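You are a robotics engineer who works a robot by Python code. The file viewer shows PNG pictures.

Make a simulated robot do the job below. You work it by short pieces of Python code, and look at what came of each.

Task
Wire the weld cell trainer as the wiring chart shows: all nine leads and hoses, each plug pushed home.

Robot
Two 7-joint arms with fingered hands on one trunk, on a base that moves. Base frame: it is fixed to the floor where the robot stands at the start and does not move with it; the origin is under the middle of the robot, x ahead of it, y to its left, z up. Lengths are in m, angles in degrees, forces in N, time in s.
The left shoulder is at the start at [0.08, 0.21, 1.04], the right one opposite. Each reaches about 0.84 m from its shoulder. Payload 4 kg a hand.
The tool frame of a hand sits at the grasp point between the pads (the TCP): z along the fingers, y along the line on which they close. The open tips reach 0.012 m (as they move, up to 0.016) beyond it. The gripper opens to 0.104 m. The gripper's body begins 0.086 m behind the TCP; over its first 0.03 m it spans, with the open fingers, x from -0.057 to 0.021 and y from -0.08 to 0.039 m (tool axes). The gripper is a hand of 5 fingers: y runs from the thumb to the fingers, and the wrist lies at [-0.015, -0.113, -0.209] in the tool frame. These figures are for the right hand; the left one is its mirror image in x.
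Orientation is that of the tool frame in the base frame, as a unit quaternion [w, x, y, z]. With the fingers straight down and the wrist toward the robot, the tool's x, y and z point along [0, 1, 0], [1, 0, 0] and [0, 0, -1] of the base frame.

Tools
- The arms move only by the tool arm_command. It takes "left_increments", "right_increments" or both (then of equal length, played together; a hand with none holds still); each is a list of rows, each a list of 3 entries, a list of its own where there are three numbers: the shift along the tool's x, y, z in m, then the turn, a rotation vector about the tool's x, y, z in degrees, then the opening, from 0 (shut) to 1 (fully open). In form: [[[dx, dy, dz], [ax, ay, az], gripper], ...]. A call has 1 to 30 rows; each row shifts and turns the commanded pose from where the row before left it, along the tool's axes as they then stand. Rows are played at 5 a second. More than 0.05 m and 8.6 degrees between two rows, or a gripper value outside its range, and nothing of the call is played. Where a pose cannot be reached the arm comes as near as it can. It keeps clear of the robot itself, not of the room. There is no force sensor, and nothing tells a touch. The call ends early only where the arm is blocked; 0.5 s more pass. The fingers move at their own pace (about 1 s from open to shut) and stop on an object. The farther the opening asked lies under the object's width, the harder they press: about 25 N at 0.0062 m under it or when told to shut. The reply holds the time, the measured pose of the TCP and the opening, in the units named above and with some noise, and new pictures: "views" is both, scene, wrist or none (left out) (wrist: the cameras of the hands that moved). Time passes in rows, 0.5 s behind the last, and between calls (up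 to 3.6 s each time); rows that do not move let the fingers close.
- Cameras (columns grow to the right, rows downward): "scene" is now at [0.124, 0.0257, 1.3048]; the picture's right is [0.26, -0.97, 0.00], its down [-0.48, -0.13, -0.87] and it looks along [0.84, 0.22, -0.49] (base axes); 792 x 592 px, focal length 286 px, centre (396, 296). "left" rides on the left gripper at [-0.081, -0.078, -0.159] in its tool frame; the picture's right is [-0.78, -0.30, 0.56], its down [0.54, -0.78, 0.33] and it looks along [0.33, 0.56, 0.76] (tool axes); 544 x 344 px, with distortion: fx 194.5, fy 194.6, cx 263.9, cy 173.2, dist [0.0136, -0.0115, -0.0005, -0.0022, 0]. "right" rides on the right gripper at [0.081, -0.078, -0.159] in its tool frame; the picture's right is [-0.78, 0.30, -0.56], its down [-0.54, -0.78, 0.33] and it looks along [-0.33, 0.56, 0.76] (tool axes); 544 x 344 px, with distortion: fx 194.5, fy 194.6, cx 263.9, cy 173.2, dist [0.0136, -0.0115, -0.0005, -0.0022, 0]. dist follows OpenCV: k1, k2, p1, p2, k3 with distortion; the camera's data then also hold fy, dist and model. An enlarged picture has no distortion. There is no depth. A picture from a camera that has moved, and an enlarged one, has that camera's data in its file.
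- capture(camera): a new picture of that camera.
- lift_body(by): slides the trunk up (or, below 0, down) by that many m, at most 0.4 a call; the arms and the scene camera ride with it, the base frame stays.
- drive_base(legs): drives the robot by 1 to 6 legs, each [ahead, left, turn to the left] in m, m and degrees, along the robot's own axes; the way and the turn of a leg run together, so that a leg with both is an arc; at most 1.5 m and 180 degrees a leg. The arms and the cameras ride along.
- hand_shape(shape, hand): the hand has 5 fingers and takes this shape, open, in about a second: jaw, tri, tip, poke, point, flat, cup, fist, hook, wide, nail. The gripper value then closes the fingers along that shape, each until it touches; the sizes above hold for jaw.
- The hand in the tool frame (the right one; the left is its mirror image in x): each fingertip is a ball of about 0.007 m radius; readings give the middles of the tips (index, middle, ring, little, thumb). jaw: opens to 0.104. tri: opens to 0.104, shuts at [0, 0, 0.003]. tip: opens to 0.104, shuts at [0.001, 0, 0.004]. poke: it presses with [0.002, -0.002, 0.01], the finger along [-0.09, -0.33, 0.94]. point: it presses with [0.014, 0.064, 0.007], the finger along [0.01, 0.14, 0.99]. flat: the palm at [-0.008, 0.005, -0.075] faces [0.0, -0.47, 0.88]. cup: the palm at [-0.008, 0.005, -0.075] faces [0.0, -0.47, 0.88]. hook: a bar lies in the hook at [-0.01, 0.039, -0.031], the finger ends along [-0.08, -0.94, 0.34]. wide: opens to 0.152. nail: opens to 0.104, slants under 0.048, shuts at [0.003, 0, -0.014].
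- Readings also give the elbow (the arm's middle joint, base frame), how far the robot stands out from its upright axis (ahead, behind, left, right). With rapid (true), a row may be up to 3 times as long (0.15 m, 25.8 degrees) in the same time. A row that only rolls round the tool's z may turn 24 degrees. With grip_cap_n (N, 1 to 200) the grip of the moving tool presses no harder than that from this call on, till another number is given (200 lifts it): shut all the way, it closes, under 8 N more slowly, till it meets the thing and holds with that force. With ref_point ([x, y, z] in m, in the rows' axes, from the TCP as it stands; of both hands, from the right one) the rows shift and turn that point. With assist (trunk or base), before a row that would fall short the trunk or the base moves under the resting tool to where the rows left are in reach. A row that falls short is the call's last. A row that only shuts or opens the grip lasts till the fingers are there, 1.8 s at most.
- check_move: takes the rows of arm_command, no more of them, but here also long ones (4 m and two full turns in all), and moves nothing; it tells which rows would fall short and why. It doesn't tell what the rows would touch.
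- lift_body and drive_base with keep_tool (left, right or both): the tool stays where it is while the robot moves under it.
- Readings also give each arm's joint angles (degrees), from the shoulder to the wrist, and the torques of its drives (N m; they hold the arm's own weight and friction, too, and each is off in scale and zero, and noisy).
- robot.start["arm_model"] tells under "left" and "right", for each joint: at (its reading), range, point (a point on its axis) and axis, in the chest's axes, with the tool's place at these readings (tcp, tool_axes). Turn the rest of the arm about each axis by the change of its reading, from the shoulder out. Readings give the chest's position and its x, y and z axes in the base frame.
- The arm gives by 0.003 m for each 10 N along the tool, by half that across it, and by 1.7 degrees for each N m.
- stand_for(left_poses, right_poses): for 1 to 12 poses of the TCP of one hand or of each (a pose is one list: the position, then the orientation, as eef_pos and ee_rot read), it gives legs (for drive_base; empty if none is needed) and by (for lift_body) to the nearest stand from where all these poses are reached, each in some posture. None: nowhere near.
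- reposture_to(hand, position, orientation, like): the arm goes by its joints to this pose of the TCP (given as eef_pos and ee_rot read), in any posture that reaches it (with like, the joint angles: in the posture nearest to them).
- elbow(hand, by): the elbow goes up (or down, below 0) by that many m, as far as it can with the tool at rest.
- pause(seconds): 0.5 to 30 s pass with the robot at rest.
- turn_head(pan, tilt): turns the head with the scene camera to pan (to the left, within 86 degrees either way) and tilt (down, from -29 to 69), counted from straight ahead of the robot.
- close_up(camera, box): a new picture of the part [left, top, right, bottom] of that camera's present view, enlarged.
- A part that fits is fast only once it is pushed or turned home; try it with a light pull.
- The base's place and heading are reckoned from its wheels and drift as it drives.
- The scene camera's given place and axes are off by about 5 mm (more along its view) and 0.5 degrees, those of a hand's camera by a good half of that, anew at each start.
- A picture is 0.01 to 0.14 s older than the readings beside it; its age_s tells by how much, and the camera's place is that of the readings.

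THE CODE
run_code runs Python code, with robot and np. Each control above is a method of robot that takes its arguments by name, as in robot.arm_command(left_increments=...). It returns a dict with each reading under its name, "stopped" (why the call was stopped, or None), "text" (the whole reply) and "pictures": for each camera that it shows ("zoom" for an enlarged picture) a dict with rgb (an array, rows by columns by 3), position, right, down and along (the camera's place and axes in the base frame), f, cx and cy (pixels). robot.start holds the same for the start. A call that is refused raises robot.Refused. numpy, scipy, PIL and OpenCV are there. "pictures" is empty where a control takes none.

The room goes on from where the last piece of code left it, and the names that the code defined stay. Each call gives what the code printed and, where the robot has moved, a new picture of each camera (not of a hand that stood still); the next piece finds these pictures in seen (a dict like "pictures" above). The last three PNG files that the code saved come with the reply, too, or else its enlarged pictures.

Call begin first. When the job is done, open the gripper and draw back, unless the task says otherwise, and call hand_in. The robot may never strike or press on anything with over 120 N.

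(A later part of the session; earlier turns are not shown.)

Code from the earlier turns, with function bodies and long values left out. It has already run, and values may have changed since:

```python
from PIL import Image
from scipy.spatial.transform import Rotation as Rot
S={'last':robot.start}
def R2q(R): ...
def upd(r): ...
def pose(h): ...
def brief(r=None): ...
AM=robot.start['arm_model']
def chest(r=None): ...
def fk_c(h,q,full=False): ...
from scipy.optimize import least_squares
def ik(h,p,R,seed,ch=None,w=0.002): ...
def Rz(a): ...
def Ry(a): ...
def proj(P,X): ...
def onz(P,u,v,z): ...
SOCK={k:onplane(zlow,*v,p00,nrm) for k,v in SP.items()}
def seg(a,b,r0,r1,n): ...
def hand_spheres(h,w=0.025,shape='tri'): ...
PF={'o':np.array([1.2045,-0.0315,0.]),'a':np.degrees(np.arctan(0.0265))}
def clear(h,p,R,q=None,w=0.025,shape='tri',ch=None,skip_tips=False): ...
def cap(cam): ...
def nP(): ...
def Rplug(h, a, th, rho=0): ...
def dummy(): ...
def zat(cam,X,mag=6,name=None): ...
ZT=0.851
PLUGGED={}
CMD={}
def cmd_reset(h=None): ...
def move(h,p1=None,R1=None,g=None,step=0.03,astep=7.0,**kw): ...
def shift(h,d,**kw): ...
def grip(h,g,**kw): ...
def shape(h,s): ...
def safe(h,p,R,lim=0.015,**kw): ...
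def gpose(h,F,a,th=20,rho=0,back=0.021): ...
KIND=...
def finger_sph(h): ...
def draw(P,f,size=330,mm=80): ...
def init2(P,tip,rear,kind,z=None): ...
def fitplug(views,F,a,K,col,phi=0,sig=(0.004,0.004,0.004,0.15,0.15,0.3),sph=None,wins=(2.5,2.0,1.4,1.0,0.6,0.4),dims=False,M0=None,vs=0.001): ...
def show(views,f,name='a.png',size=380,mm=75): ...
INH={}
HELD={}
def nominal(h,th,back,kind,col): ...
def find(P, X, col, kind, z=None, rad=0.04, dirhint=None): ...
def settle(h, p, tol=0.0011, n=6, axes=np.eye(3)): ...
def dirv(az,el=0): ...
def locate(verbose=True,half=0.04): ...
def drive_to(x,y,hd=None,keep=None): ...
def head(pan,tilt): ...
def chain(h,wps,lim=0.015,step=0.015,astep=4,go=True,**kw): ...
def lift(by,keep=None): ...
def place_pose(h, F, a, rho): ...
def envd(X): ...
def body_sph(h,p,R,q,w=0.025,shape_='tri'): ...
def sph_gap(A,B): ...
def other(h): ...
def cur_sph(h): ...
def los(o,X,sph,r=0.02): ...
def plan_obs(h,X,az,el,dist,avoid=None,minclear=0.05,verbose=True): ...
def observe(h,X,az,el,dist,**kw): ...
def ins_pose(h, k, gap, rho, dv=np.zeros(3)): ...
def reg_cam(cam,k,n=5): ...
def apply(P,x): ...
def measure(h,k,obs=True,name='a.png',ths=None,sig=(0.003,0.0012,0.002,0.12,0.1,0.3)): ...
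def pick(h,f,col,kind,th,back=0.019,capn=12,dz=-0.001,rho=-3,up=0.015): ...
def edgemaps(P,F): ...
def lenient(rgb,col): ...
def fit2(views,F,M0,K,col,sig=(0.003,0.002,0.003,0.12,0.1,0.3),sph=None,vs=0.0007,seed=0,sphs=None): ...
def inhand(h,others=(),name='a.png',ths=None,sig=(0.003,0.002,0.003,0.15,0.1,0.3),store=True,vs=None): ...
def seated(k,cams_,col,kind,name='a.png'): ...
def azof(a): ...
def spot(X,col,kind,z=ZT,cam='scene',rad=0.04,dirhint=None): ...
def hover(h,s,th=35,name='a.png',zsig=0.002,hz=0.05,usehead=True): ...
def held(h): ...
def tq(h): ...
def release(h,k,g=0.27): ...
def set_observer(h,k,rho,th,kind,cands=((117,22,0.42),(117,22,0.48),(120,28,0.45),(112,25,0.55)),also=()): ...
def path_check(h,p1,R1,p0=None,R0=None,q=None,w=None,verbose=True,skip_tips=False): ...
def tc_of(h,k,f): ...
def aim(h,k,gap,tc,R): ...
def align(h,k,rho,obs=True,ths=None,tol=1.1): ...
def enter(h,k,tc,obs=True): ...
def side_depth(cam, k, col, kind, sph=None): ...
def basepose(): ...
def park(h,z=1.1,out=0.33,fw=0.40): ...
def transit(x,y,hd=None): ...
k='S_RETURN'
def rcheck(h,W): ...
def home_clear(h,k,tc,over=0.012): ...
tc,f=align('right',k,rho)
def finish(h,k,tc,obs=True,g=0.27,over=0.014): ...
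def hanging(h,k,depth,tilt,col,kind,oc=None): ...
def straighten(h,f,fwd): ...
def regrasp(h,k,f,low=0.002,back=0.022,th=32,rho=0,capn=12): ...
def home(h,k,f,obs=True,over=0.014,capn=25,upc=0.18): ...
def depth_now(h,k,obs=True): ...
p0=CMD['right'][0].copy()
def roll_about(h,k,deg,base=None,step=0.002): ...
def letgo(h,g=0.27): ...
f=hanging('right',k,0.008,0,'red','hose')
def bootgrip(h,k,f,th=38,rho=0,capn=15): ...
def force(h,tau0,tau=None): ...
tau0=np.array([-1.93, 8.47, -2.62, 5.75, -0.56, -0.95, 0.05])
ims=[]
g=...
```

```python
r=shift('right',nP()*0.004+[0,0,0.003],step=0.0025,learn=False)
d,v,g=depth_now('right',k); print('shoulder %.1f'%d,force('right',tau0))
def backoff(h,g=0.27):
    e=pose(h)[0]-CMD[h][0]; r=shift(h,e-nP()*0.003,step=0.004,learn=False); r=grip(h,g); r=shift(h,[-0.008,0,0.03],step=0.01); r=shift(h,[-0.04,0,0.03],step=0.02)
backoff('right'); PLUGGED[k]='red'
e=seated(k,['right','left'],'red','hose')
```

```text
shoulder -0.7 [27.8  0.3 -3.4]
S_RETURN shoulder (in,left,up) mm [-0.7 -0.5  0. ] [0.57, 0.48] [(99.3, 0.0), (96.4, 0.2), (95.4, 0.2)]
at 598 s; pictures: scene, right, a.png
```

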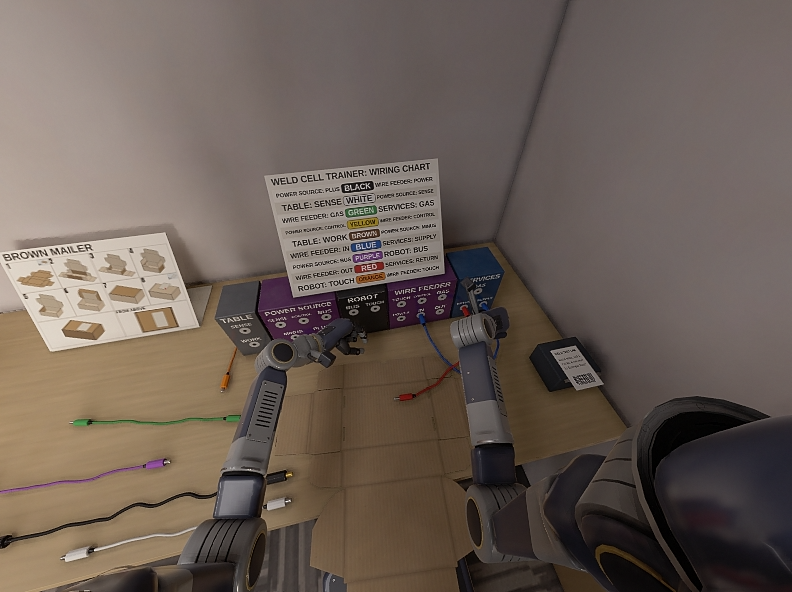

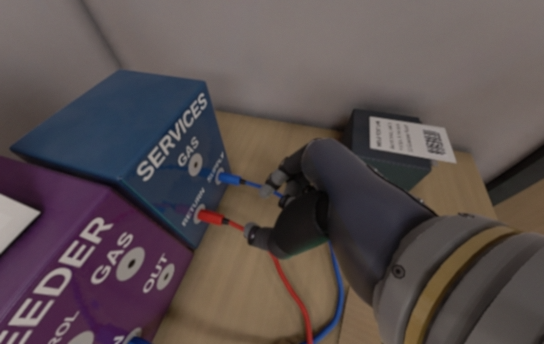

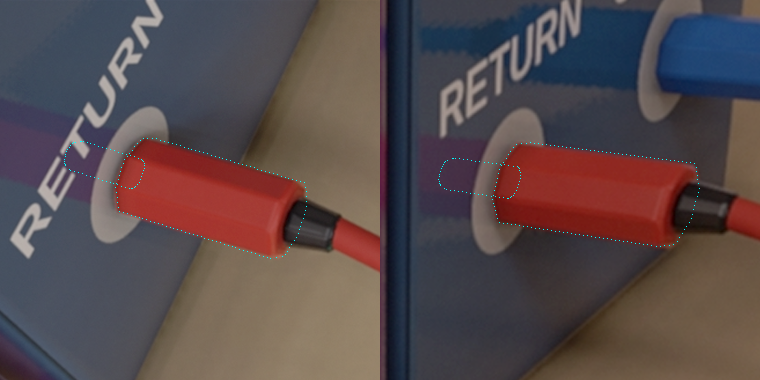

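```python
def normal(h,p,R,seed=None):
    q,e,a=ik(h,p,R,seed or [0,20,5,90,0,-65,40]); assert e<0.002
    r=upd(robot.reposture_to(hand=h,position=[float(x) for x in p],orientation=R2q(R),like=q.tolist())); cmd_reset(h); print('wanted',q.round(0),'got',r[h+'_joint angles']); return r
def rearpush(h,k,f,obs=True,fmax=27,name='c.png',th=38,rho=0):
    m=1 if h=='right' else -1; K=KIND[HELD[h][0]]
    bootgrip(h,k,f,th,rho); tau0=np.array(S['last'][h+'_joint torques']); rest=-(f['F']-SOCK[k])@nP(); lead=np.array([0,0.2*m,0.3])
    r=shift(h,nP()*0.004,step=0.002,learn=False)
    for dd in (0.010,0.006,0.005,0.005,0.004,0.004,0.004):
        r=shift(h,(nP()+lead)*dd,step=0.0025,learn=False); Fo=force(h,tau0)
        d,v,g=depth_now(h,k,obs); print('  shoulder %.1f'%d,g['q'],'F',Fo,((pose(h)[0]-CMD[h][0])*1000).round(1),S['last'][h+'_grip_width'])
        if (d>-1.2 and Fo[0]>fmax-7) or Fo[0]>fmax+8 or r['stopped'] or S['last'][h+'_grip_width']>0.012: break
    if name: show([v],g,name,size=260,mm=85)
    backoff(h,GOPEN[HELD[h][0]]); return d
GOPEN={'hose':0.27,'sig':0.31,'pow':0.37}
def finish(h,k,tc,obs=True):
    kind,col=HELD[h]; oc=other(h) if obs is True else obs
    f=enter(h,k,tc,obs)
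    if not(f['err'][0]>0.002 and np.hypot(*f['err'][1:])<0.003): raise Exception('not entered')
    for i in range(2):
        if f['err'][0]<0.0062 and abs(f['off'][2])<0.0045: r=straighten(h,f,0.0095-f['err'][0]); f=measure(h,k,obs,name='b.png')
    letgo(h,GOPEN[kind]); r=move(h,CMD[h][0]+[-0.03,0,0.01],Rplug(h,nP(),38,0))
    f=hanging(h,k,max(f['err'][0],0.003),np.degrees(f['ax'][2]),col,kind,oc)
    if (f['tip']-SOCK[k])@nP()<0.005 or f['a']@nP()<np.cos(np.radians(6)): S['hang']=f; raise Exception('hangs shallow')
    d=rearpush(h,k,f,obs); PLUGGED[k]=col
    return seated(k,[h,oc],col,kind)
def set_observer(h,k,rho,th,kind,cands=((117,24,0.48),(120,28,0.5),(114,25,0.55)),also=()):
    K=KIND[kind]; pi,Ri=gpose(h,SOCK[k],nP(),th,rho,0.018); qi,e,_=ik(h,pi,Ri,[0,25,10,65,-30,-60,100])
    print('home pose q',qi.round(0),'err %.4f'%e,{a:b for a,b in clear(h,pi,Ri,qi,K['D'],'tip').items() if b<0.04})
    for az,el,ds in cands:
        try: return observe(other(h),SOCK[k]-nP()*0.02,az if h=='right' else -az,el,ds,avoid=[body_sph(h,pi,Ri,qi),cur_sph(h)]+list(also),minclear=0.04)
        except Exception as ex: print(az,el,ds,ex)
def grasp_sph(h,s,th=35):
    pg,Rg=gpose(h,s['F'],s['a'],th,-3,0.02); q=ik(h,pg,Rg,[0,20,5,90,0,-65,40])[0]; return body_sph(h,pg,Rg,q)
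r=shift('left',[-0.05,0.15,0.06])
r=safe('right',[1.05,-0.62,1.1],Rplug('right',dirv(30),35,10))
r=normal('right',[1.0,-0.55,1.1],Rplug('right',dirv(70),35,0))
k='WF_OUT'; rho=3
s=spot(onz(cap('scene'),404,397,0.862),'red','hose',z=ZT+0.003)
r=set_observer('right',k,rho,35,'hose',also=[grasp_sph('right',s)])
f=hover('right',s)
```

```text
wanted [ 11.   1.  16. 129.  31. -90.  17.] got [17.3, 0.3, 10.8, 129.1, 32.2, -89.7, 16.6]
spot [ 0.9941 -0.4169  0.8613] az 85 score 0.81
home pose q [ -9.  24.   4.  62. -45. -63. 120.] err 0.0000 {'panel': 0.011, 'plugs': 0.023}
obs [ 1.1156 -0.2636  0.9488] [ 10.  17.  -7.  73.  58. -63. -41.] clear 0.041 gap 0.188 (0, 0.45) los -0.003
lying [ 0.9939 -0.4167  0.8617] az 88 under 0.8544 [0.62, 0.55] [(105.1, 0.0), (105.1, 0.2), (105.0, 0.1)] [-0.7 -0.5 -0.6]
at 612 s; pictures: scene, right, left, a.png
```

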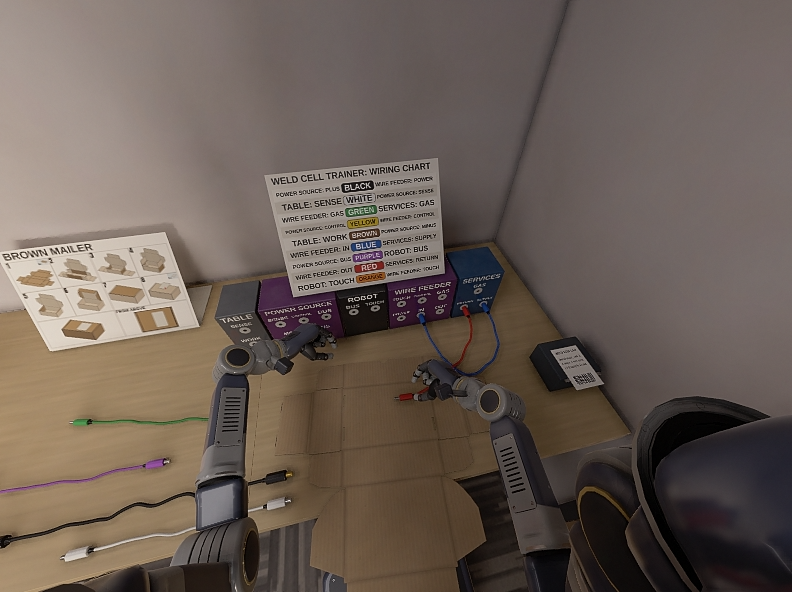

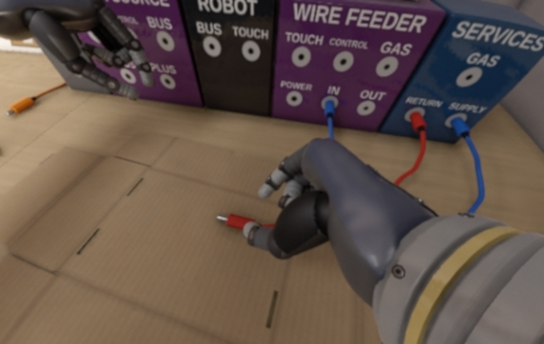

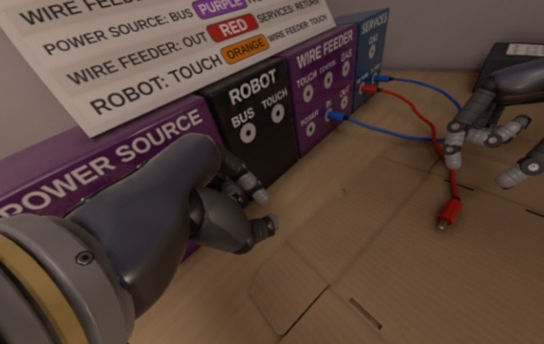

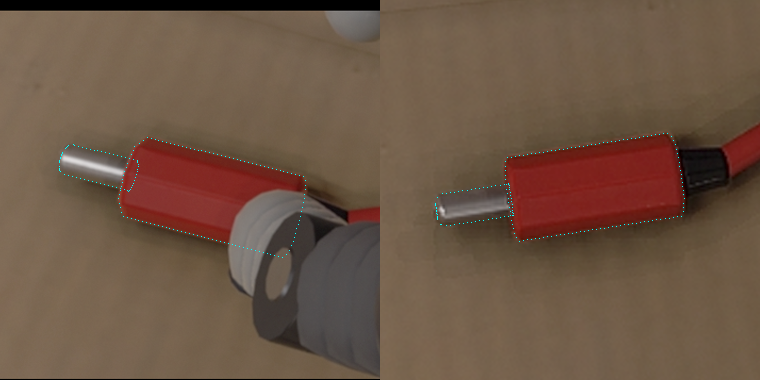

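```python
r=pick('right',f,'red','hose',35,back=0.021,dz=-0.002,up=0.03); held('right')
r=chain('right',[([1.05,-0.49,0.93],Rplug('right',dirv(35,5),35,0)),([1.12,-0.57,0.92],Rplug('right',dirv(5,3),35,3)),ins_pose('right',k,0.022,rho)],lim=0.008,step=0.02,astep=6); held('right')
tc,f=align('right',k,rho,ths=[27]); home_clear('right',k,tc,0)
```

```text
at grasp [ 0.5 -1.7  0.8]
width 0.0111
q [106. -25. -90.  81. -65. -41. 110.] err 0.0574 {'table': 0.042, 'card': 0.046, 'panel': 0.05, 'plugs': 0.029}
Traceback (most recent call last):
  File "code105", line 3, in <module>
    r=chain('right',[([1.05,-0.49,0.93],Rplug('right',dirv(35,5),35,0)),([1.12,-0.57,0.92],Rplug('right',dirv(5,3),35,3)),ins_pose('right',k,0.022,rho)],lim=0.008,step=0.02,astep=6); held('right')
  File "code52", line 6, in chain
    if go and (e>0.002 or c<lim): path_check(h,np.array(p,float),R,p0,R0,q); raise Exception('not safe')
                                                                             ^^^^^^^^^^^^^^^^^^^^^^^^^^^
Exception: not safe
at 619 s; pictures: scene, right
```

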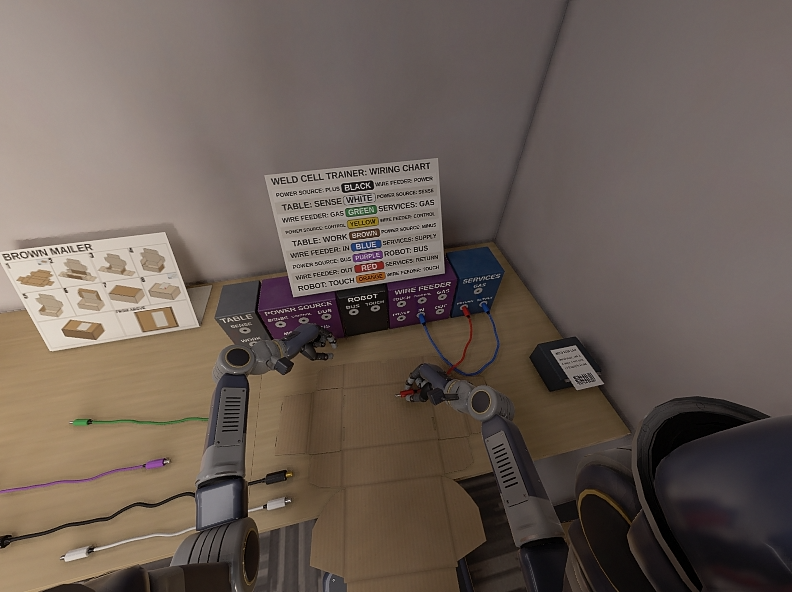

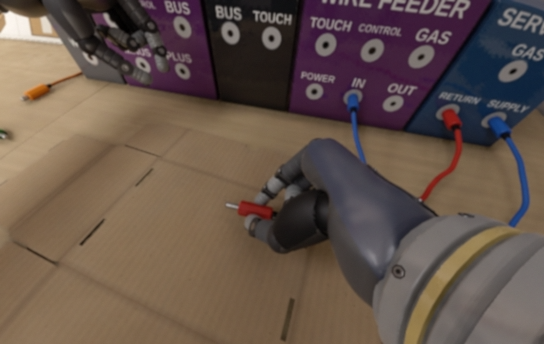

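```python
brief()
W=[([1.05,-0.49,0.93],Rplug('right',dirv(35,5),35,0)),([1.12,-0.57,0.92],Rplug('right',dirv(5,3),35,3)),ins_pose('right',k,0.022,rho)]
rcheck('right',W+[ins_pose('right',k,-0.015,rho)])
chain('right',W,go=False); dummy()
```

```text
stopped None; time_s 618.9; robot x, y, heading [0.5863, -0.335, 1.1]; chest position [0.5862, -0.3372, 1.3557]; head pan, tilt [-12.0, 48.0]; 
left [1.1176, -0.2611, 0.9484] [0.243, 0.844, 0.461, -0.13] w 0.0143 tip q [10.4, 17.2, -7.7, 73.7, 57.5, -63.1, -41.1] elb [0.7282, -0.1094, 1.0645]
right [0.9917, -0.4418, 0.8927] [-0.192, 0.679, 0.669, 0.233] w 0.0111 tip q [1.8, -15.9, 4.8, 97.5, 44.9, -46.6, -13.3] elb [0.5679, -0.5427, 1.0729]
every row is in reach
q [ 54. -27. -47. 102. -31. -32.  69.] err 0.0001 {'table': 0.039, 'card': 0.035}
q [105. -33. -83.  85. -65. -41.  98.] err 0.0000 {'table': 0.058, 'card': 0.054, 'plugs': 0.046}
q [106. -25. -90.  81. -65. -41. 110.] err 0.0574 {'table': 0.042, 'card': 0.046, 'panel': 0.05, 'plugs': 0.029}
at 619 s; pictures: scene, x.png
```

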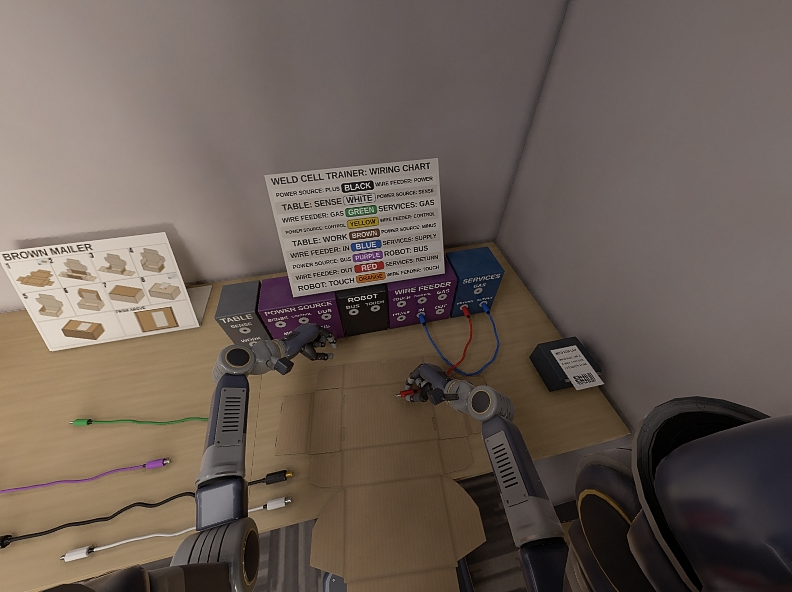

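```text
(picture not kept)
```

```python
def ik(h,p,R,seed,ch=None,w=0.002):
    c,C=ch or chest(); pc=C.T@(np.array(p)-c); Rc=C.T@R
    rg=np.array(AM[h]['range']); seed=np.clip(np.array(seed,float),rg[:,0]+1,rg[:,1]-1)
    def f(q):
        pp,RR=fk_c(h,q)
        return np.r_[(pp-pc),0.2*Rot.from_matrix(Rc.T@RR).as_rotvec(),w*np.radians(q-seed),0.5*w*np.radians(q[[0,2]])]
    s=least_squares(f,seed,bounds=(rg[:,0]+0.5,rg[:,1]-0.5),x_scale=50,max_nfev=40); e=f(s.x)
    return s.x,np.linalg.norm(e[:3]),np.degrees(np.linalg.norm(e[3:6])/0.2)
W=[([1.07,-0.49,0.935],Rplug('right',dirv(60,5),35,0)),([1.125,-0.565,0.925],Rplug('right',dirv(15,3),35,3)),ins_pose('right',k,0.022,rho)]
chain('right',W,go=False)
r=chain('right',W,lim=0.008,step=0.02,astep=6); held('right'); print(r['right_joint angles'])
tc,f=align('right',k,rho,ths=[27]); home_clear('right',k,tc,0)
```

```text
q [  6.  -9.  -2. 100.  17. -40.  32.] err 0.0000 {'table': 0.046, 'card': 0.042}
q [ -0.   4.  -8.  89. -37. -59. 108.] err 0.0001 {'card': 0.059, 'plugs': 0.044}
q [ -3.  16.  -6.  72. -41. -67. 121.] err 0.0000 {'table': 0.042, 'card': 0.046, 'panel': 0.05, 'plugs': 0.029}
Traceback (most recent call last):
  File "code107", line 12, in <module>
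    r=chain('right',W,lim=0.008,step=0.02,astep=6); held('right'); print(r['right_joint angles'])
                                                    ~~~~^^^^^^^^^
  File "code78", line 16, in held
    if w<0.004: raise Exception('plug lost')
                ^^^^^^^^^^^^^^^^^^^^^^^^^^^^
Exception: plug lost
at 624 s; pictures: scene, right
```

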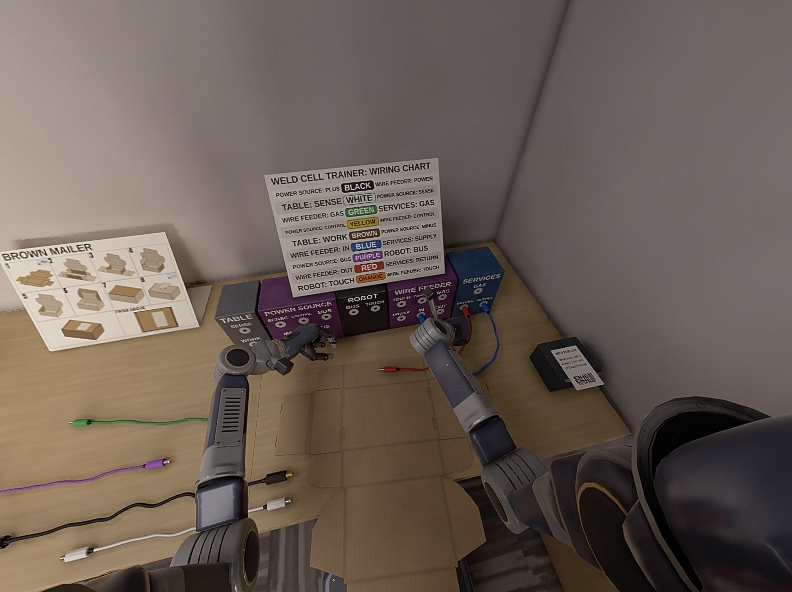

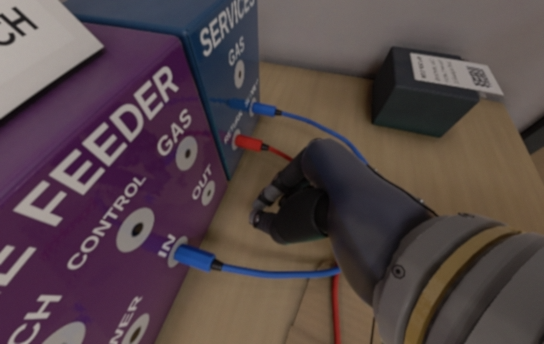

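```python
_hs=hand_spheres
def hand_spheres(h,w=0.025,shape='tri'):
    if shape!='nail': return _hs(h,w,shape)
    s=_hs('right',w,'tip'); e=(w-0.012)/2
    rest=s[10:17].tolist()+s[23:].tolist()
    f=seg([0.003,0.0135+e,-0.014],[0.004,0.031+e*.9,-0.018],0.0075,0.008,3)+seg([0.004,0.031+e*.9,-0.018],[0.008,0.049+e*.4,-0.04],0.008,0.01,4)+seg([0.008,0.049+e*.4,-0.04],[0.009,0.032,-0.08],0.01,0.012,4)
    f+=seg([0.003,-0.014-e,-0.0154],[0.003,-0.036-e*.9,-0.021],0.0075,0.009,3)+seg([0.003,-0.036-e*.9,-0.021],[0.003,-0.043-e*.4,-0.055],0.009,0.011,3)
    s=np.array(f+rest)
    if h=='left': s[:,0]*=-1
    return s
def pinch_pt(h):
    return np.array([0.003*(1 if h=='right' else -1),0,-0.0145]) if S['last'][h+'_shape']=='nail' else np.array([0,0,0.0035])
def gpose(h,F,a,th=20,rho=0,back=0.021):
    R=Rplug(h,a,th,rho); a=np.array(a)/np.linalg.norm(a); return np.array(F)-back*a-R@pinch_pt(h),R
def nominal(h,th,back,kind,col):
    t=np.radians(th); m=1 if h=='right' else -1
    at=np.array([m*np.cos(t),0,np.sin(t)]); ut=np.array([m*np.sin(t),0,-np.cos(t)])
    INH[h]=(pinch_pt(h)+back*at,np.c_[at,np.cross(ut,at),ut]); HELD[h]=(kind,col)
_fs=finger_sph
def finger_sph(h):
    if S['last'][h+'_shape']!='nail': return _fs(h)
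    p,R=pose(h); ft=np.array(S['last'][h+'_fingertips']); m=1 if h=='right' else -1
    s=seg(ft[0],ft[0]+[0,0.018,-0.004],0.007,0.008,6)+seg(ft[0]+[0,0.018,-0.004],ft[0]+[0.004*m,0.035,-0.026],0.008,0.009,6)
    s+=seg(ft[4],ft[4]+[0,-0.022,-0.006],0.0073,0.009,7)+seg(ft[4]+[0,-0.022,-0.006],[0.003*m,-0.043,-0.055],0.009,0.011,8)+seg([0.003*m,-0.04,-0.06],[0.003*m,-0.03,-0.095],0.014,0.014,5)
    s=np.array(s); return np.c_[p+s[:,:3]@R.T,s[:,3]]
r=shift('right',[-0.04,0,0.06]); r=safe('right',[1.05,-0.5,1.0],Rplug('right',dirv(50),25,0))
r=shape('right','nail'); r=grip('right',0.4); r=grip('right',0.25); print(r['right_grip_width'],r['right_fingertips'])
s=spot(onz(cap('scene'),390,369,0.862),'red','hose',z=ZT+0.003)
r=safe('right',pose('right')[0]+[0,0,0.01],Rplug('right',s['a'],22,0))
f=hover('right',s,th=22)
pg,Rg=gpose('right',f['F'],f['a'],22,0,0.02); print(clear('right',pg,Rg,None,0.025,'nail'))
```

```text
0.0255 [[0.0018, 0.0204, -0.0144], [-0.0095, -0.0038, -0.0471], [-0.0246, -0.0067, -0.0553], [-0.0361, -0.0089, -0.0616], [0.002, -0.0219, -0.0139]]
spot [ 1.0807 -0.3901  0.8613] az 85 score 0.79
lying [ 1.0813 -0.3899  0.8633] az 79 under 0.8560 [0.63, 0.64] [(121.5, 0.0), (121.5, 0.2), (121.3, 0.1)] [-0.2 -0.2 -0.1]
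{'table': 0.005, 'card': 0.001, 'panel': 0.082, 'chart': 0.169, 'post': 0.219, 'wall': 0.427, 'sign': 0.6, 'printer': 0.32, 'plugs': 0.079}
at 634 s; pictures: scene, right, a.png
```

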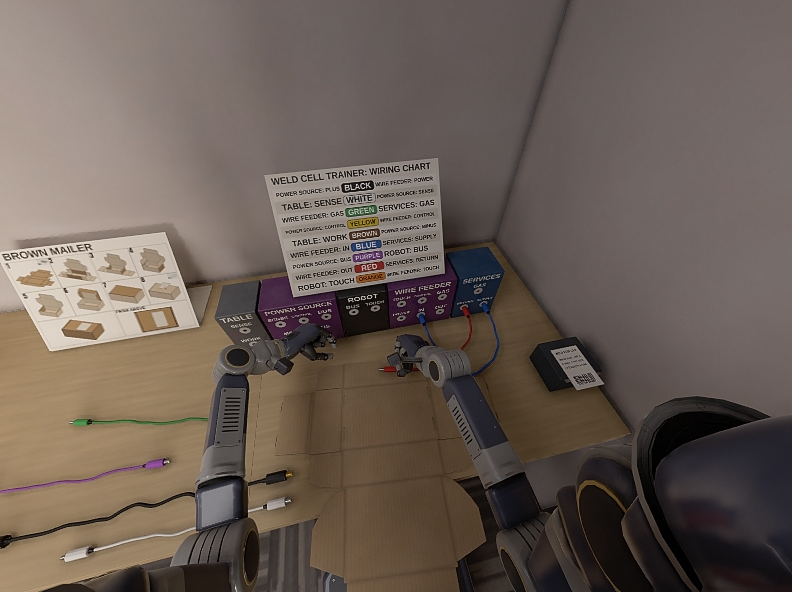

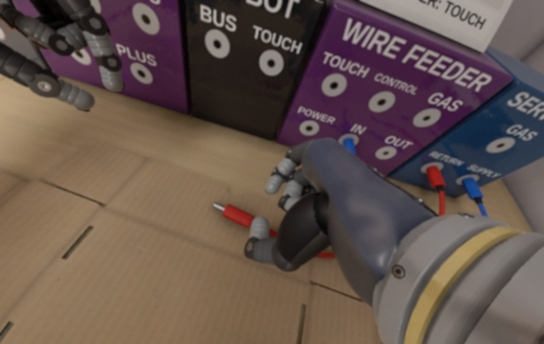

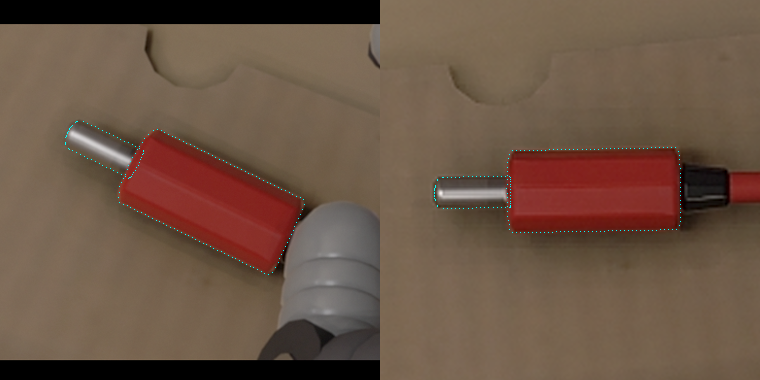

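```python
print('roll',np.degrees(np.arctan2(f['M'][2,1],f['M'][2,2])))
f['F'][2]=0.8618
r=pick('right',f,'red','hose',22,back=0.02,capn=6,dz=-0.001,rho=0,up=0.016); print(r['right_fingertips'])
g=inhand('right',['left'],'a.png')
az0=azof(f['a']); c0=CMD['right'][0]+CMD['right'][1]@pinch_pt('right')
for az in (az0-30,az0-60):
    R=Rplug('right',dirv(az),22,0); r=move('right',c0+[0,-0.02*(az0-az)/30,0]-R@pinch_pt('right'),R,astep=5); r=upd(robot.pause(seconds=2)); held('right')
    g=inhand('right',[],'b.png'); print(r['right_grip_width'])
```

```text
roll -0.3842940549358833
at grasp [ 0.5 -0.3 -0.5]
width 0.0108
[[0.0028, 0.0118, -0.013], [-0.0074, -0.0043, -0.0525], [-0.0243, -0.006, -0.0612], [-0.0362, -0.0072, -0.0675], [0.003, -0.0137, -0.014]]
in hand theta 20.1 yaw -3.2 vs pinch (fwd,side,up) [24.5  1.   2.1] tip moved [ 5.2 -2.  -0.5] [0.66, 0.6] [(110.0, 0.0), (109.9, 0.2), (109.9, 0.1)]
in hand theta 18.5 yaw -6.1 vs pinch (fwd,side,up) [23.7  1.2 -2.3] tip moved [-2.1 -2.9  3. ] [0.71] [(62.5, 0.0), (62.5, 0.1), (62.2, 0.4)]
0.0098
in hand theta 15.8 yaw -11.9 vs pinch (fwd,side,up) [23.5  1.7 -0.2] tip moved [ 0.6 -3.2 -3.7] [0.63] [(56.9, 0.0), (54.6, 7.0), (54.6, 6.9)]
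0.0097
at 648 s; pictures: scene, right, a.png, b.png
```

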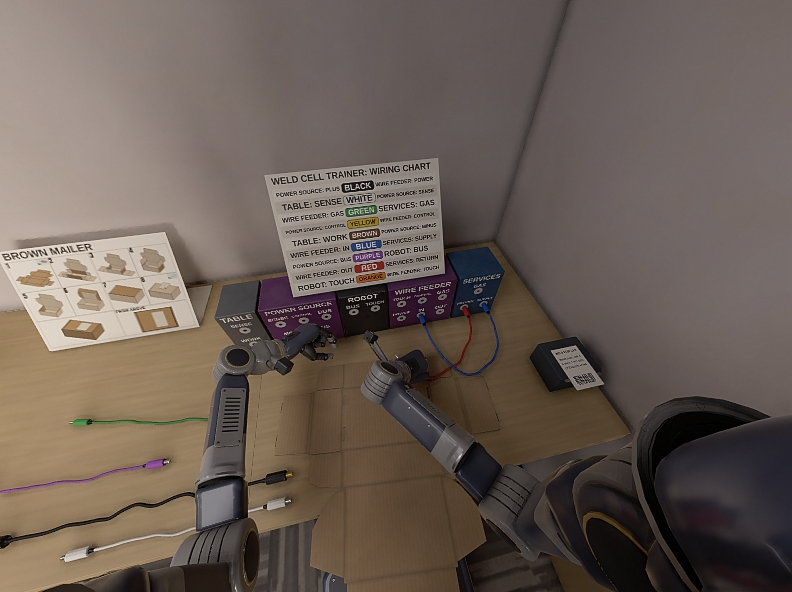

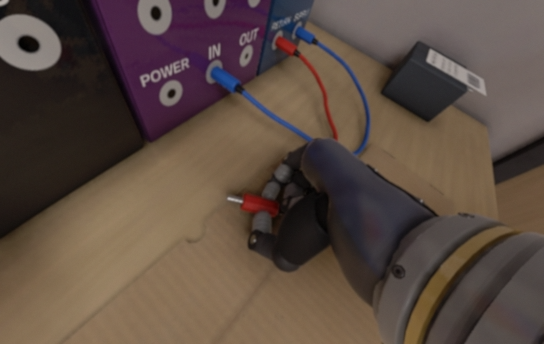

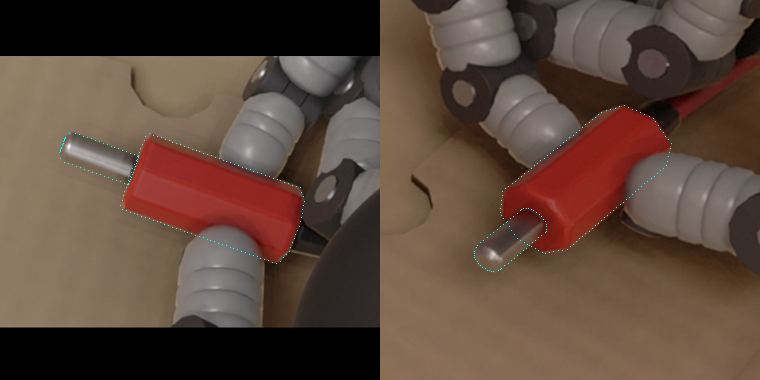

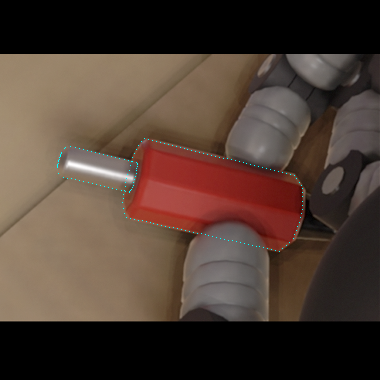

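```python
def repivot(h,th,zs,capn=None):
    p,R=CMD[h][:2]; c=p+R@pinch_pt(h); m=1 if h=='right' else -1; a=m*R[:,0].copy(); a[2]=0; kind=HELD[h][0]
    at=INH[h][1][:,0]; t0=np.degrees(np.arctan2(at[2],abs(at[0]))); c[2]=zs+KIND[kind]['D']/2-0.001
    R0=Rplug(h,a,t0,0); r=move(h,c-R0@pinch_pt(h),R0,step=0.005,learn=False)
    R1=Rplug(h,a,th,0); r=move(h,c-R1@pinch_pt(h),R1,astep=3,learn=False)
    if capn: r=grip(h,0,grip_cap_n=capn)
    Ft,Mt=INH[h]; Rr=Ry(-(th-t0)*m); INH[h]=(pinch_pt(h)+Rr@(Ft-pinch_pt(h)),Rr@Mt)
    return shift(h,[0,0,0.02],step=0.006)
r=repivot('right',29,0.8545,12); held('right')
g=inhand('right',['left'],'b.png',ths=[22])
rho=12
W=[([1.09,-0.5,0.915],Rplug('right',dirv(5,3),29,5)),([1.125,-0.575,0.915],Rplug('right',dirv(-5,3),29,10)),ins_pose('right',k,0.022,rho)]
r=chain('right',W,lim=0.004,step=0.02,astep=6); held('right')
f=measure('right',k,ths=[20])
```

```text
in hand theta 18.5 yaw -12.4 vs pinch (fwd,side,up) [23.   0.7 -2.1] tip moved [ 1.5 -0.1 -4.5] [0.57, 0.6] [(92.7, 0.0), (92.5, 0.3), (92.5, 0.1)]
in hand theta 14.4 yaw -9.4 vs pinch (fwd,side,up) [23.2 -1.5 -0.2] tip moved [ 2.5 -1.2 -5. ] [0.59, 0.44] [(69.9, 0.0), (51.5, 7.2), (51.4, 6.9)]
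WF_OUT tip (in,left,up) mm [-20.7  -1.1   4.2] axis left -3.6 up 3.1 deg | rings 0 0 5 0.3 bias [0. 0. 0.] landing [ 0.2 -0.8 -1.2] w 0.008
at 659 s; pictures: scene, right, b.png, a.png
```

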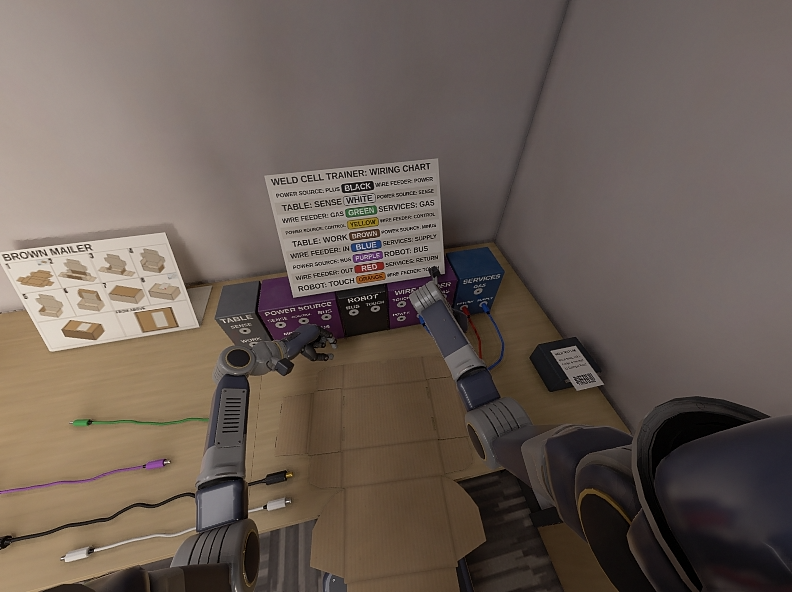

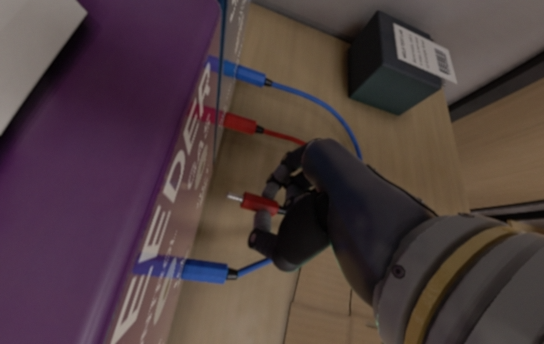

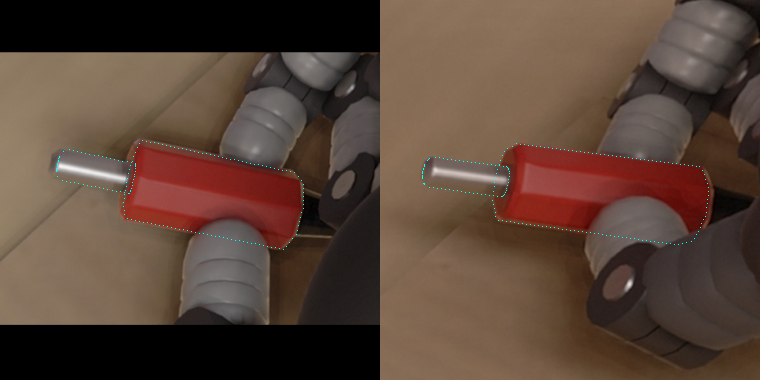

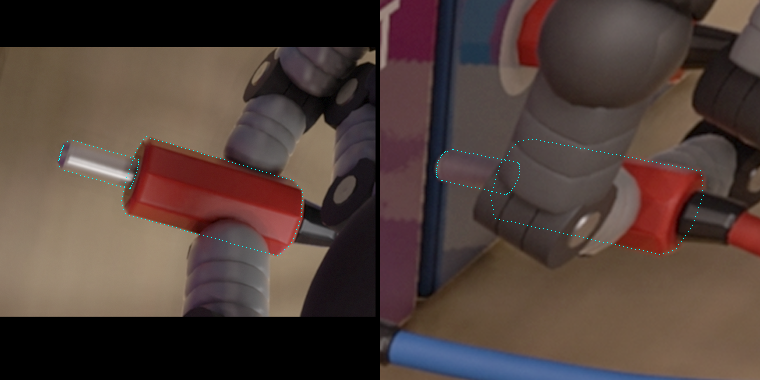

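```python
for rh in (12,20,26):
    p,R=ins_pose('right',k,-0.011,rh); q=ik('right',p,R,S['last']['right_joint angles'])[0]
    s_=hand_spheres('right',0.012,'nail'); s_=s_[s_[:,2]<-0.07]
    print(rh,{a:b for a,b in clear('right',p,R,q,0.012,'nail').items() if b<0.05},'body-panel',(envd(p+s_[:,:3]@R.T)['panel']-s_[:,3]).min().round(3))
```

```text
12 {'table': 0.039, 'card': 0.048, 'panel': 0.015, 'chart': -0.003, 'plugs': 0.007} body-panel 0.019
20 {'table': 0.035, 'card': 0.044, 'panel': 0.015, 'chart': -0.001, 'plugs': 0.002} body-panel 0.022
26 {'table': 0.031, 'card': 0.041, 'panel': 0.015, 'chart': -0.001, 'plugs': 0.001} body-panel 0.022
at 659 s; pictures: none, as the robot has not moved
```

```python
def align(h,k,rho,obs=True,ths=None,tol=1.1,tilt=0.0,f=None):
    f=f or measure(h,k,obs,name=None,ths=ths); held(h); tc=tc_of(h,k,f); n=0; want=Rz(PF['a'])@dirv(0,tilt)
    for gap in (0.011,0.0045,0.0035,0.0055,0.0035,0.0055):
        if gap==0.011 and f['err'][0]>-0.013 and np.hypot(*f['err'][1:])<0.003: continue
        R=CMD[h][1]; ax=Rz(PF['a'])@f['ax']; rv=np.cross(ax,want)
        if np.linalg.norm(rv)>0.012: R=Rot.from_rotvec(rv*(1 if gap>0.01 else 0.7)).as_matrix()@R
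        p,R=aim(h,k,gap,tc,R); c=clear(h,p,R,None,0.012,S['last'][h+'_shape'])
        if min(c.values())<0.002: print(c); raise Exception('too close')
        r=move(h,p,R,step=0.006 if gap>0.01 else 0.004,astep=3); held(h)
        f=measure(h,k,obs,name=None); t2=tc_of(h,k,f); tc=t2 if n==0 else 0.4*tc+0.6*t2; n+=1
        if gap<0.01 and np.hypot(*f['err'][1:])<tol/1000*(1+0.15*n) and np.linalg.norm(np.cross(Rz(PF['a'])@f['ax'],want))<0.055: break
    show(f['views'],f,'a.png'); return tc,f
tc,f=align('right',k,rho,tilt=2,f=f)
p,R=aim('right',k,-0.0075,tc,CMD['right'][1]); c=clear('right',p,R,None,0.012,'nail'); print({a:b for a,b in c.items() if b<0.03})
if c['chart']>=0.002: f=enter('right',k,tc)
```

```text
in hand theta 13.4 yaw -9.4 vs pinch (fwd,side,up) [23.6 -1.5 -0.1] tip moved [ 0.5  0.6 -0.3] [0.63, 0.45] [(79.9, 0.0), (79.9, 0.0), (79.7, 0.1)]
WF_OUT tip (in,left,up) mm [-10.9   0.6   1.5] axis left -0.3 up 3.0 deg | rings 0 0 4 0.3 bias [0. 0. 0.] landing [-0.1  1.1  0.7] w 0.0086
in hand theta 13.4 yaw -8.9 vs pinch (fwd,side,up) [24.  -2.6  1.3] tip moved [ 0.6 -1.  -1.3] [0.48, 0.41] [(60.9, 0.0), (60.8, 0.1), (60.8, 0.1)]
WF_OUT tip (in,left,up) mm [-3.4  0.2  1.1] axis left -0.8 up 2.5 deg | rings 0 0 4 0.3 bias [0. 0. 0.] landing [ 0.6  0.1 -0.4] w 0.0087
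{'panel': 0.017, 'chart': 0.004, 'plugs': 0.007}
in hand theta 9.2 yaw -17.3 vs pinch (fwd,side,up) [24.2 -1.   0. ] tip moved [-1.9 -4.3 -1.2] [0.09, 0.32] [(14.6, 0.0), (14.4, 0.5), (13.9, 1.0)]
WF_OUT tip (in,left,up) mm [3.3 5.1 3.4] axis left 6.6 up 8.0 deg | rings 0 0 4 0.3 bias [0. 0. 0.] landing [-1.8  0.4  1. ] w 0.0084
at 662 s; pictures: scene, right, a.png, b.png
```

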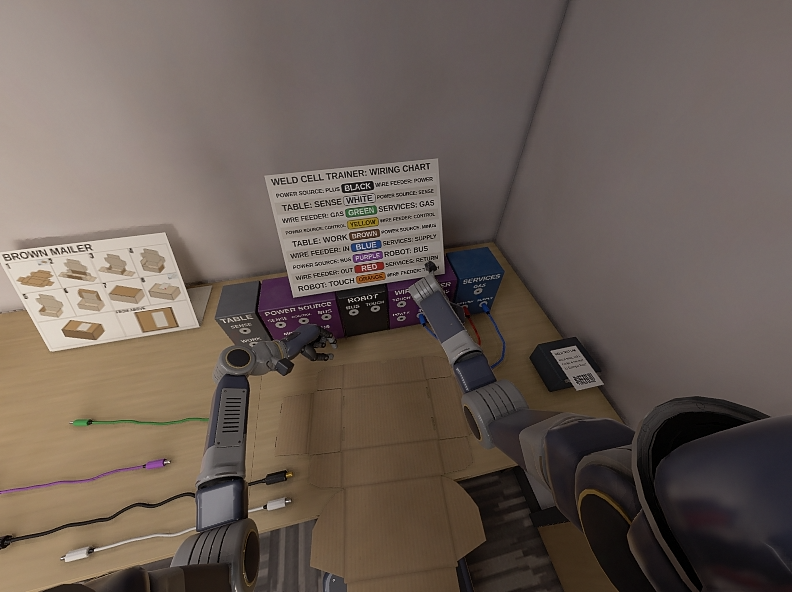

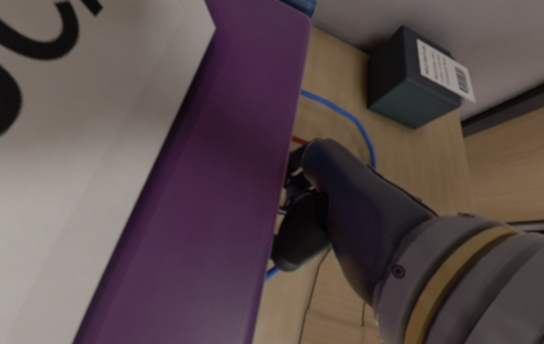

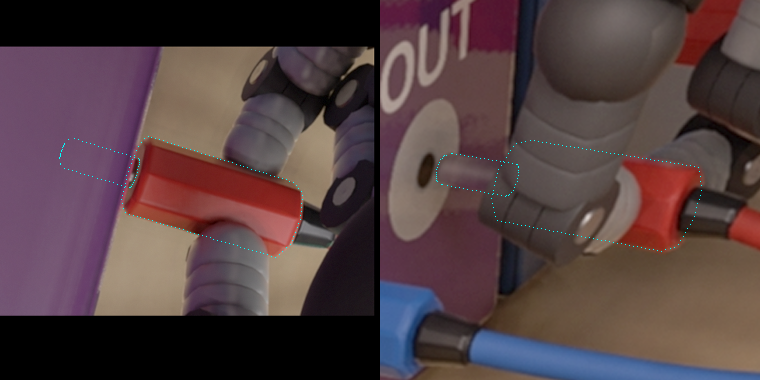

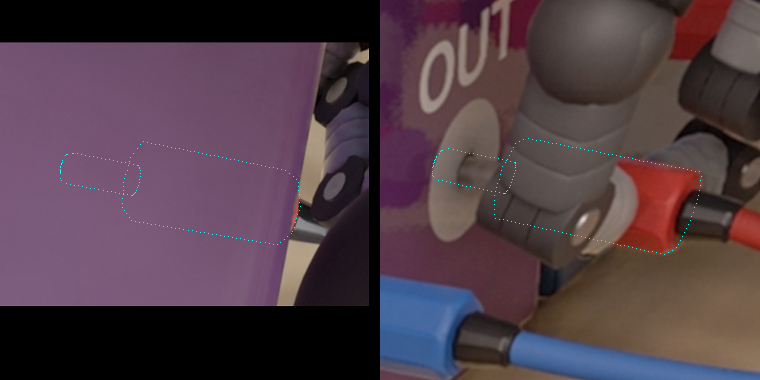

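```python
r=shift('right',nP()*0.003,step=0.002,learn=False); print((pose('right')[0]-CMD['right'][0])*1000)
r=grip('right',0.23)
r=shift('right',[-0.02,0,0.025],step=0.008); r=shift('right',[-0.04,0,0.04],step=0.015)
r=move('right',None,Rplug('right',nP(),38,0)); r=shape('right','tip'); r=grip('right',0.27)
p,R=gpose('right',SOCK[k],nP(),38,0,0.06); r=safe('right',p+[0,0,0.04],R)
f=hanging('right',k,0.007,3,'red','hose')
```

```text
[-2.1744  0.8415 -1.3657]
tip [ 4.5 -0.2 -0.5] axis [-2.8  4. ] [0.55, 0.44] [(92.9, 0.0), (92.6, 0.0), (92.6, 0.3)] bias [2.1 1.6 0.4]
at 672 s; pictures: scene, right, a.png
```

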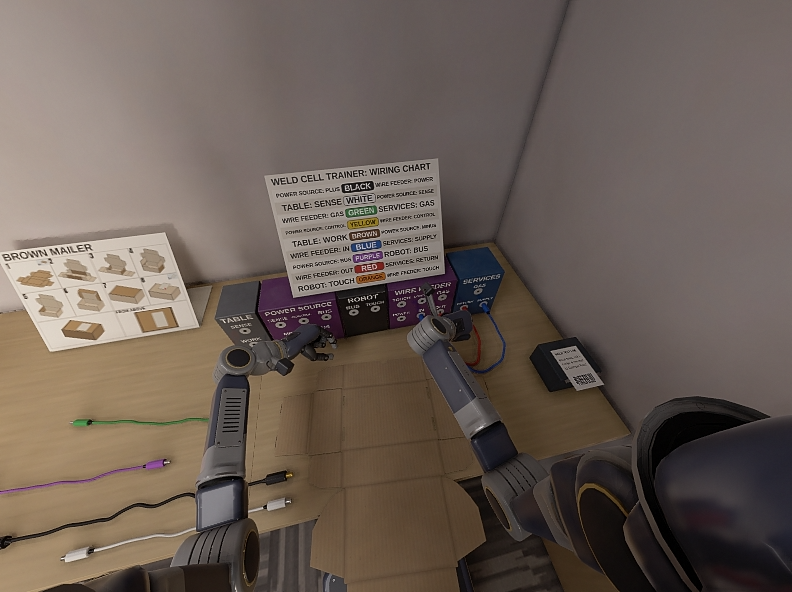

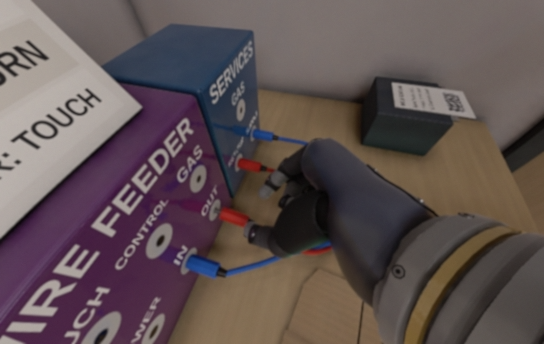

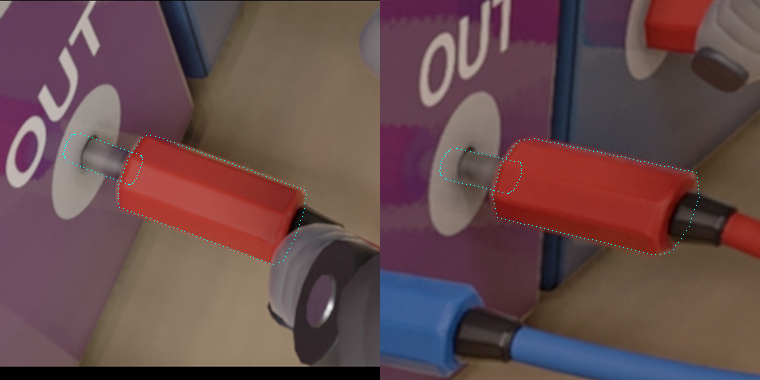

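```python
def rearpush(h,k,f,obs=True,fmax=27,name='c.png',th=38,rho=0):
    m=1 if h=='right' else -1; K=KIND[HELD[h][0]]
    bootgrip(h,k,f,th,rho); tau0=np.array(S['last'][h+'_joint torques']); lead=np.array([0,0.2*m,0.3])
    lat=SOCK[k]-(f['F']-K['L']*f['a']); lat-=nP()*(lat@nP()); rest=K['l']-(f['tip']-SOCK[k])@nP()
    r=shift(h,nP()*0.004,step=0.002,learn=False)
    if rest>0.007: r=shift(h,nP()*(rest-0.006)+0.8*lat,step=0.0015,learn=False)
    for dd in (0.009,0.006,0.005,0.005,0.004,0.004,0.004):
        r=shift(h,(nP()+lead)*dd,step=0.0025,learn=False); Fo=force(h,tau0)
        d,v,g=depth_now(h,k,obs); print('  shoulder %.1f'%d,g['q'],'F',Fo,((pose(h)[0]-CMD[h][0])*1000).round(1),S['last'][h+'_grip_width'])
        if (d>-1.2 and Fo[0]>fmax-7) or Fo[0]>fmax+8 or r['stopped'] or S['last'][h+'_grip_width']>0.012: break
    if name: show([v],g,name,size=260,mm=85)
    backoff(h,GOPEN[HELD[h][0]]); return d
d=rearpush('right',k,f); PLUGGED[k]='red'
e=seated(k,['right','left'],'red','hose')
```

```text
landed [-0.5 -1.4 -0.3]
w 0.0
  shoulder -6.4 [0.49] F [15.4  0.5 -1.2] [-8.  -3.  -0.7] 0.0
  shoulder -0.4 [0.42] F [15.8  3.3 -1.1] [-8.3 -3.7  1. ] 0.0
  shoulder -0.4 [0.43] F [21.3  4.4 -1.3] [-11.5  -4.1  -1.5] 0.0
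WF_OUT shoulder (in,left,up) mm [-0.3  0.1 -0.3] [0.53, 0.45] [(92.0, 0.0), (91.9, 0.1), (89.8, 0.1)]
at 686 s; pictures: scene, right, c.png, a.png
```

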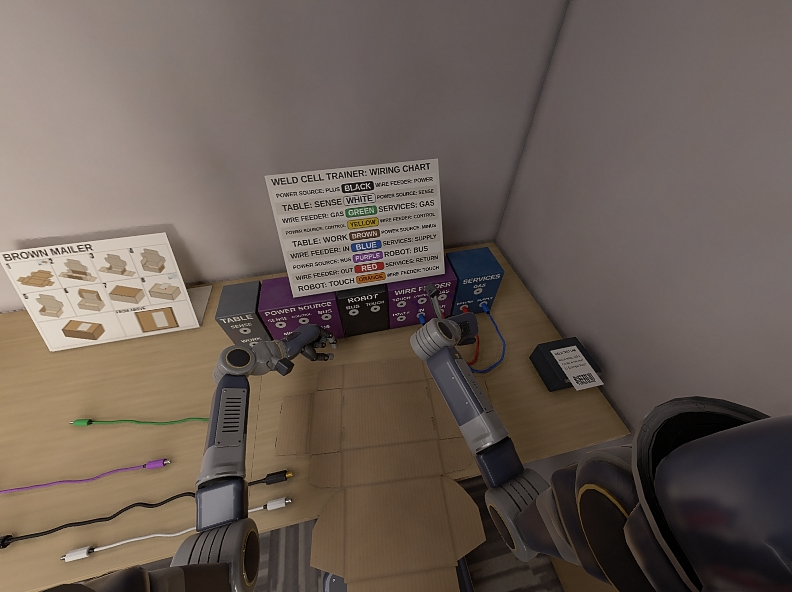

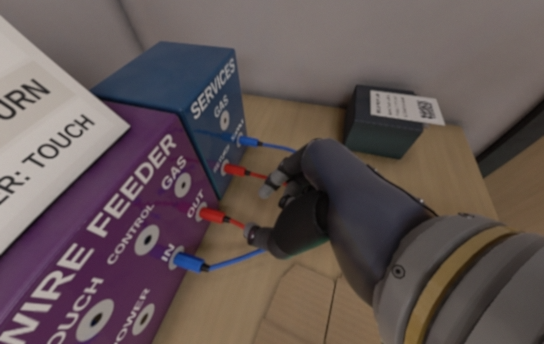

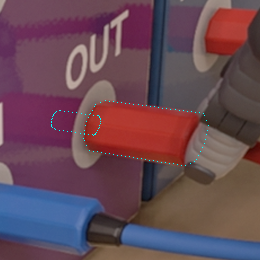

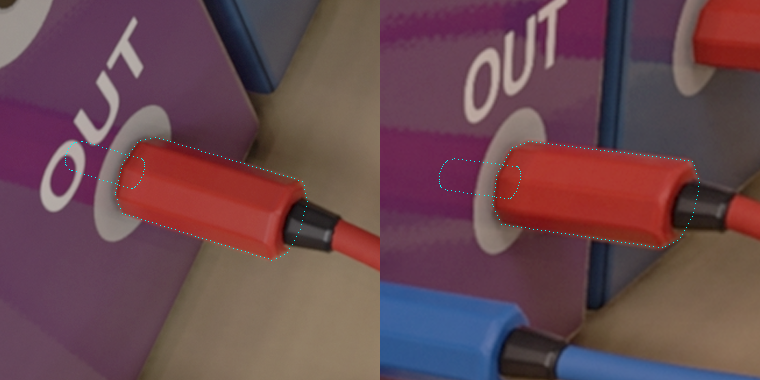

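```python
r=shift('right',[-0.03,0,0.08]); r=park('left'); r=park('right',out=0.25); print(r['right_joint angles'])
r=transit(0.36,0.55,1.4); r=head(-15,52); locate()
Ps=cap('scene'); X=np.array([0.86,0.49,ZT+0.012]); print(proj(Ps,X))
zA=zat('scene',X,6,'a.png')
```

```text
[10.0, -14.5, 9.9, 137.2, 19.8, -65.8, -17.0]
base [0.3724, 0.5343, -0.2]
located 14 shift [11.2 -2.2] -0.02 dz -0.1 res 0.4 {'o': array([ 1.2219, -0.0379,  0.    ]), 'a': np.float64(1.328194288233678)}
[[369.4099 353.0899]]
at 700 s; pictures: scene, right, left, a.png
```

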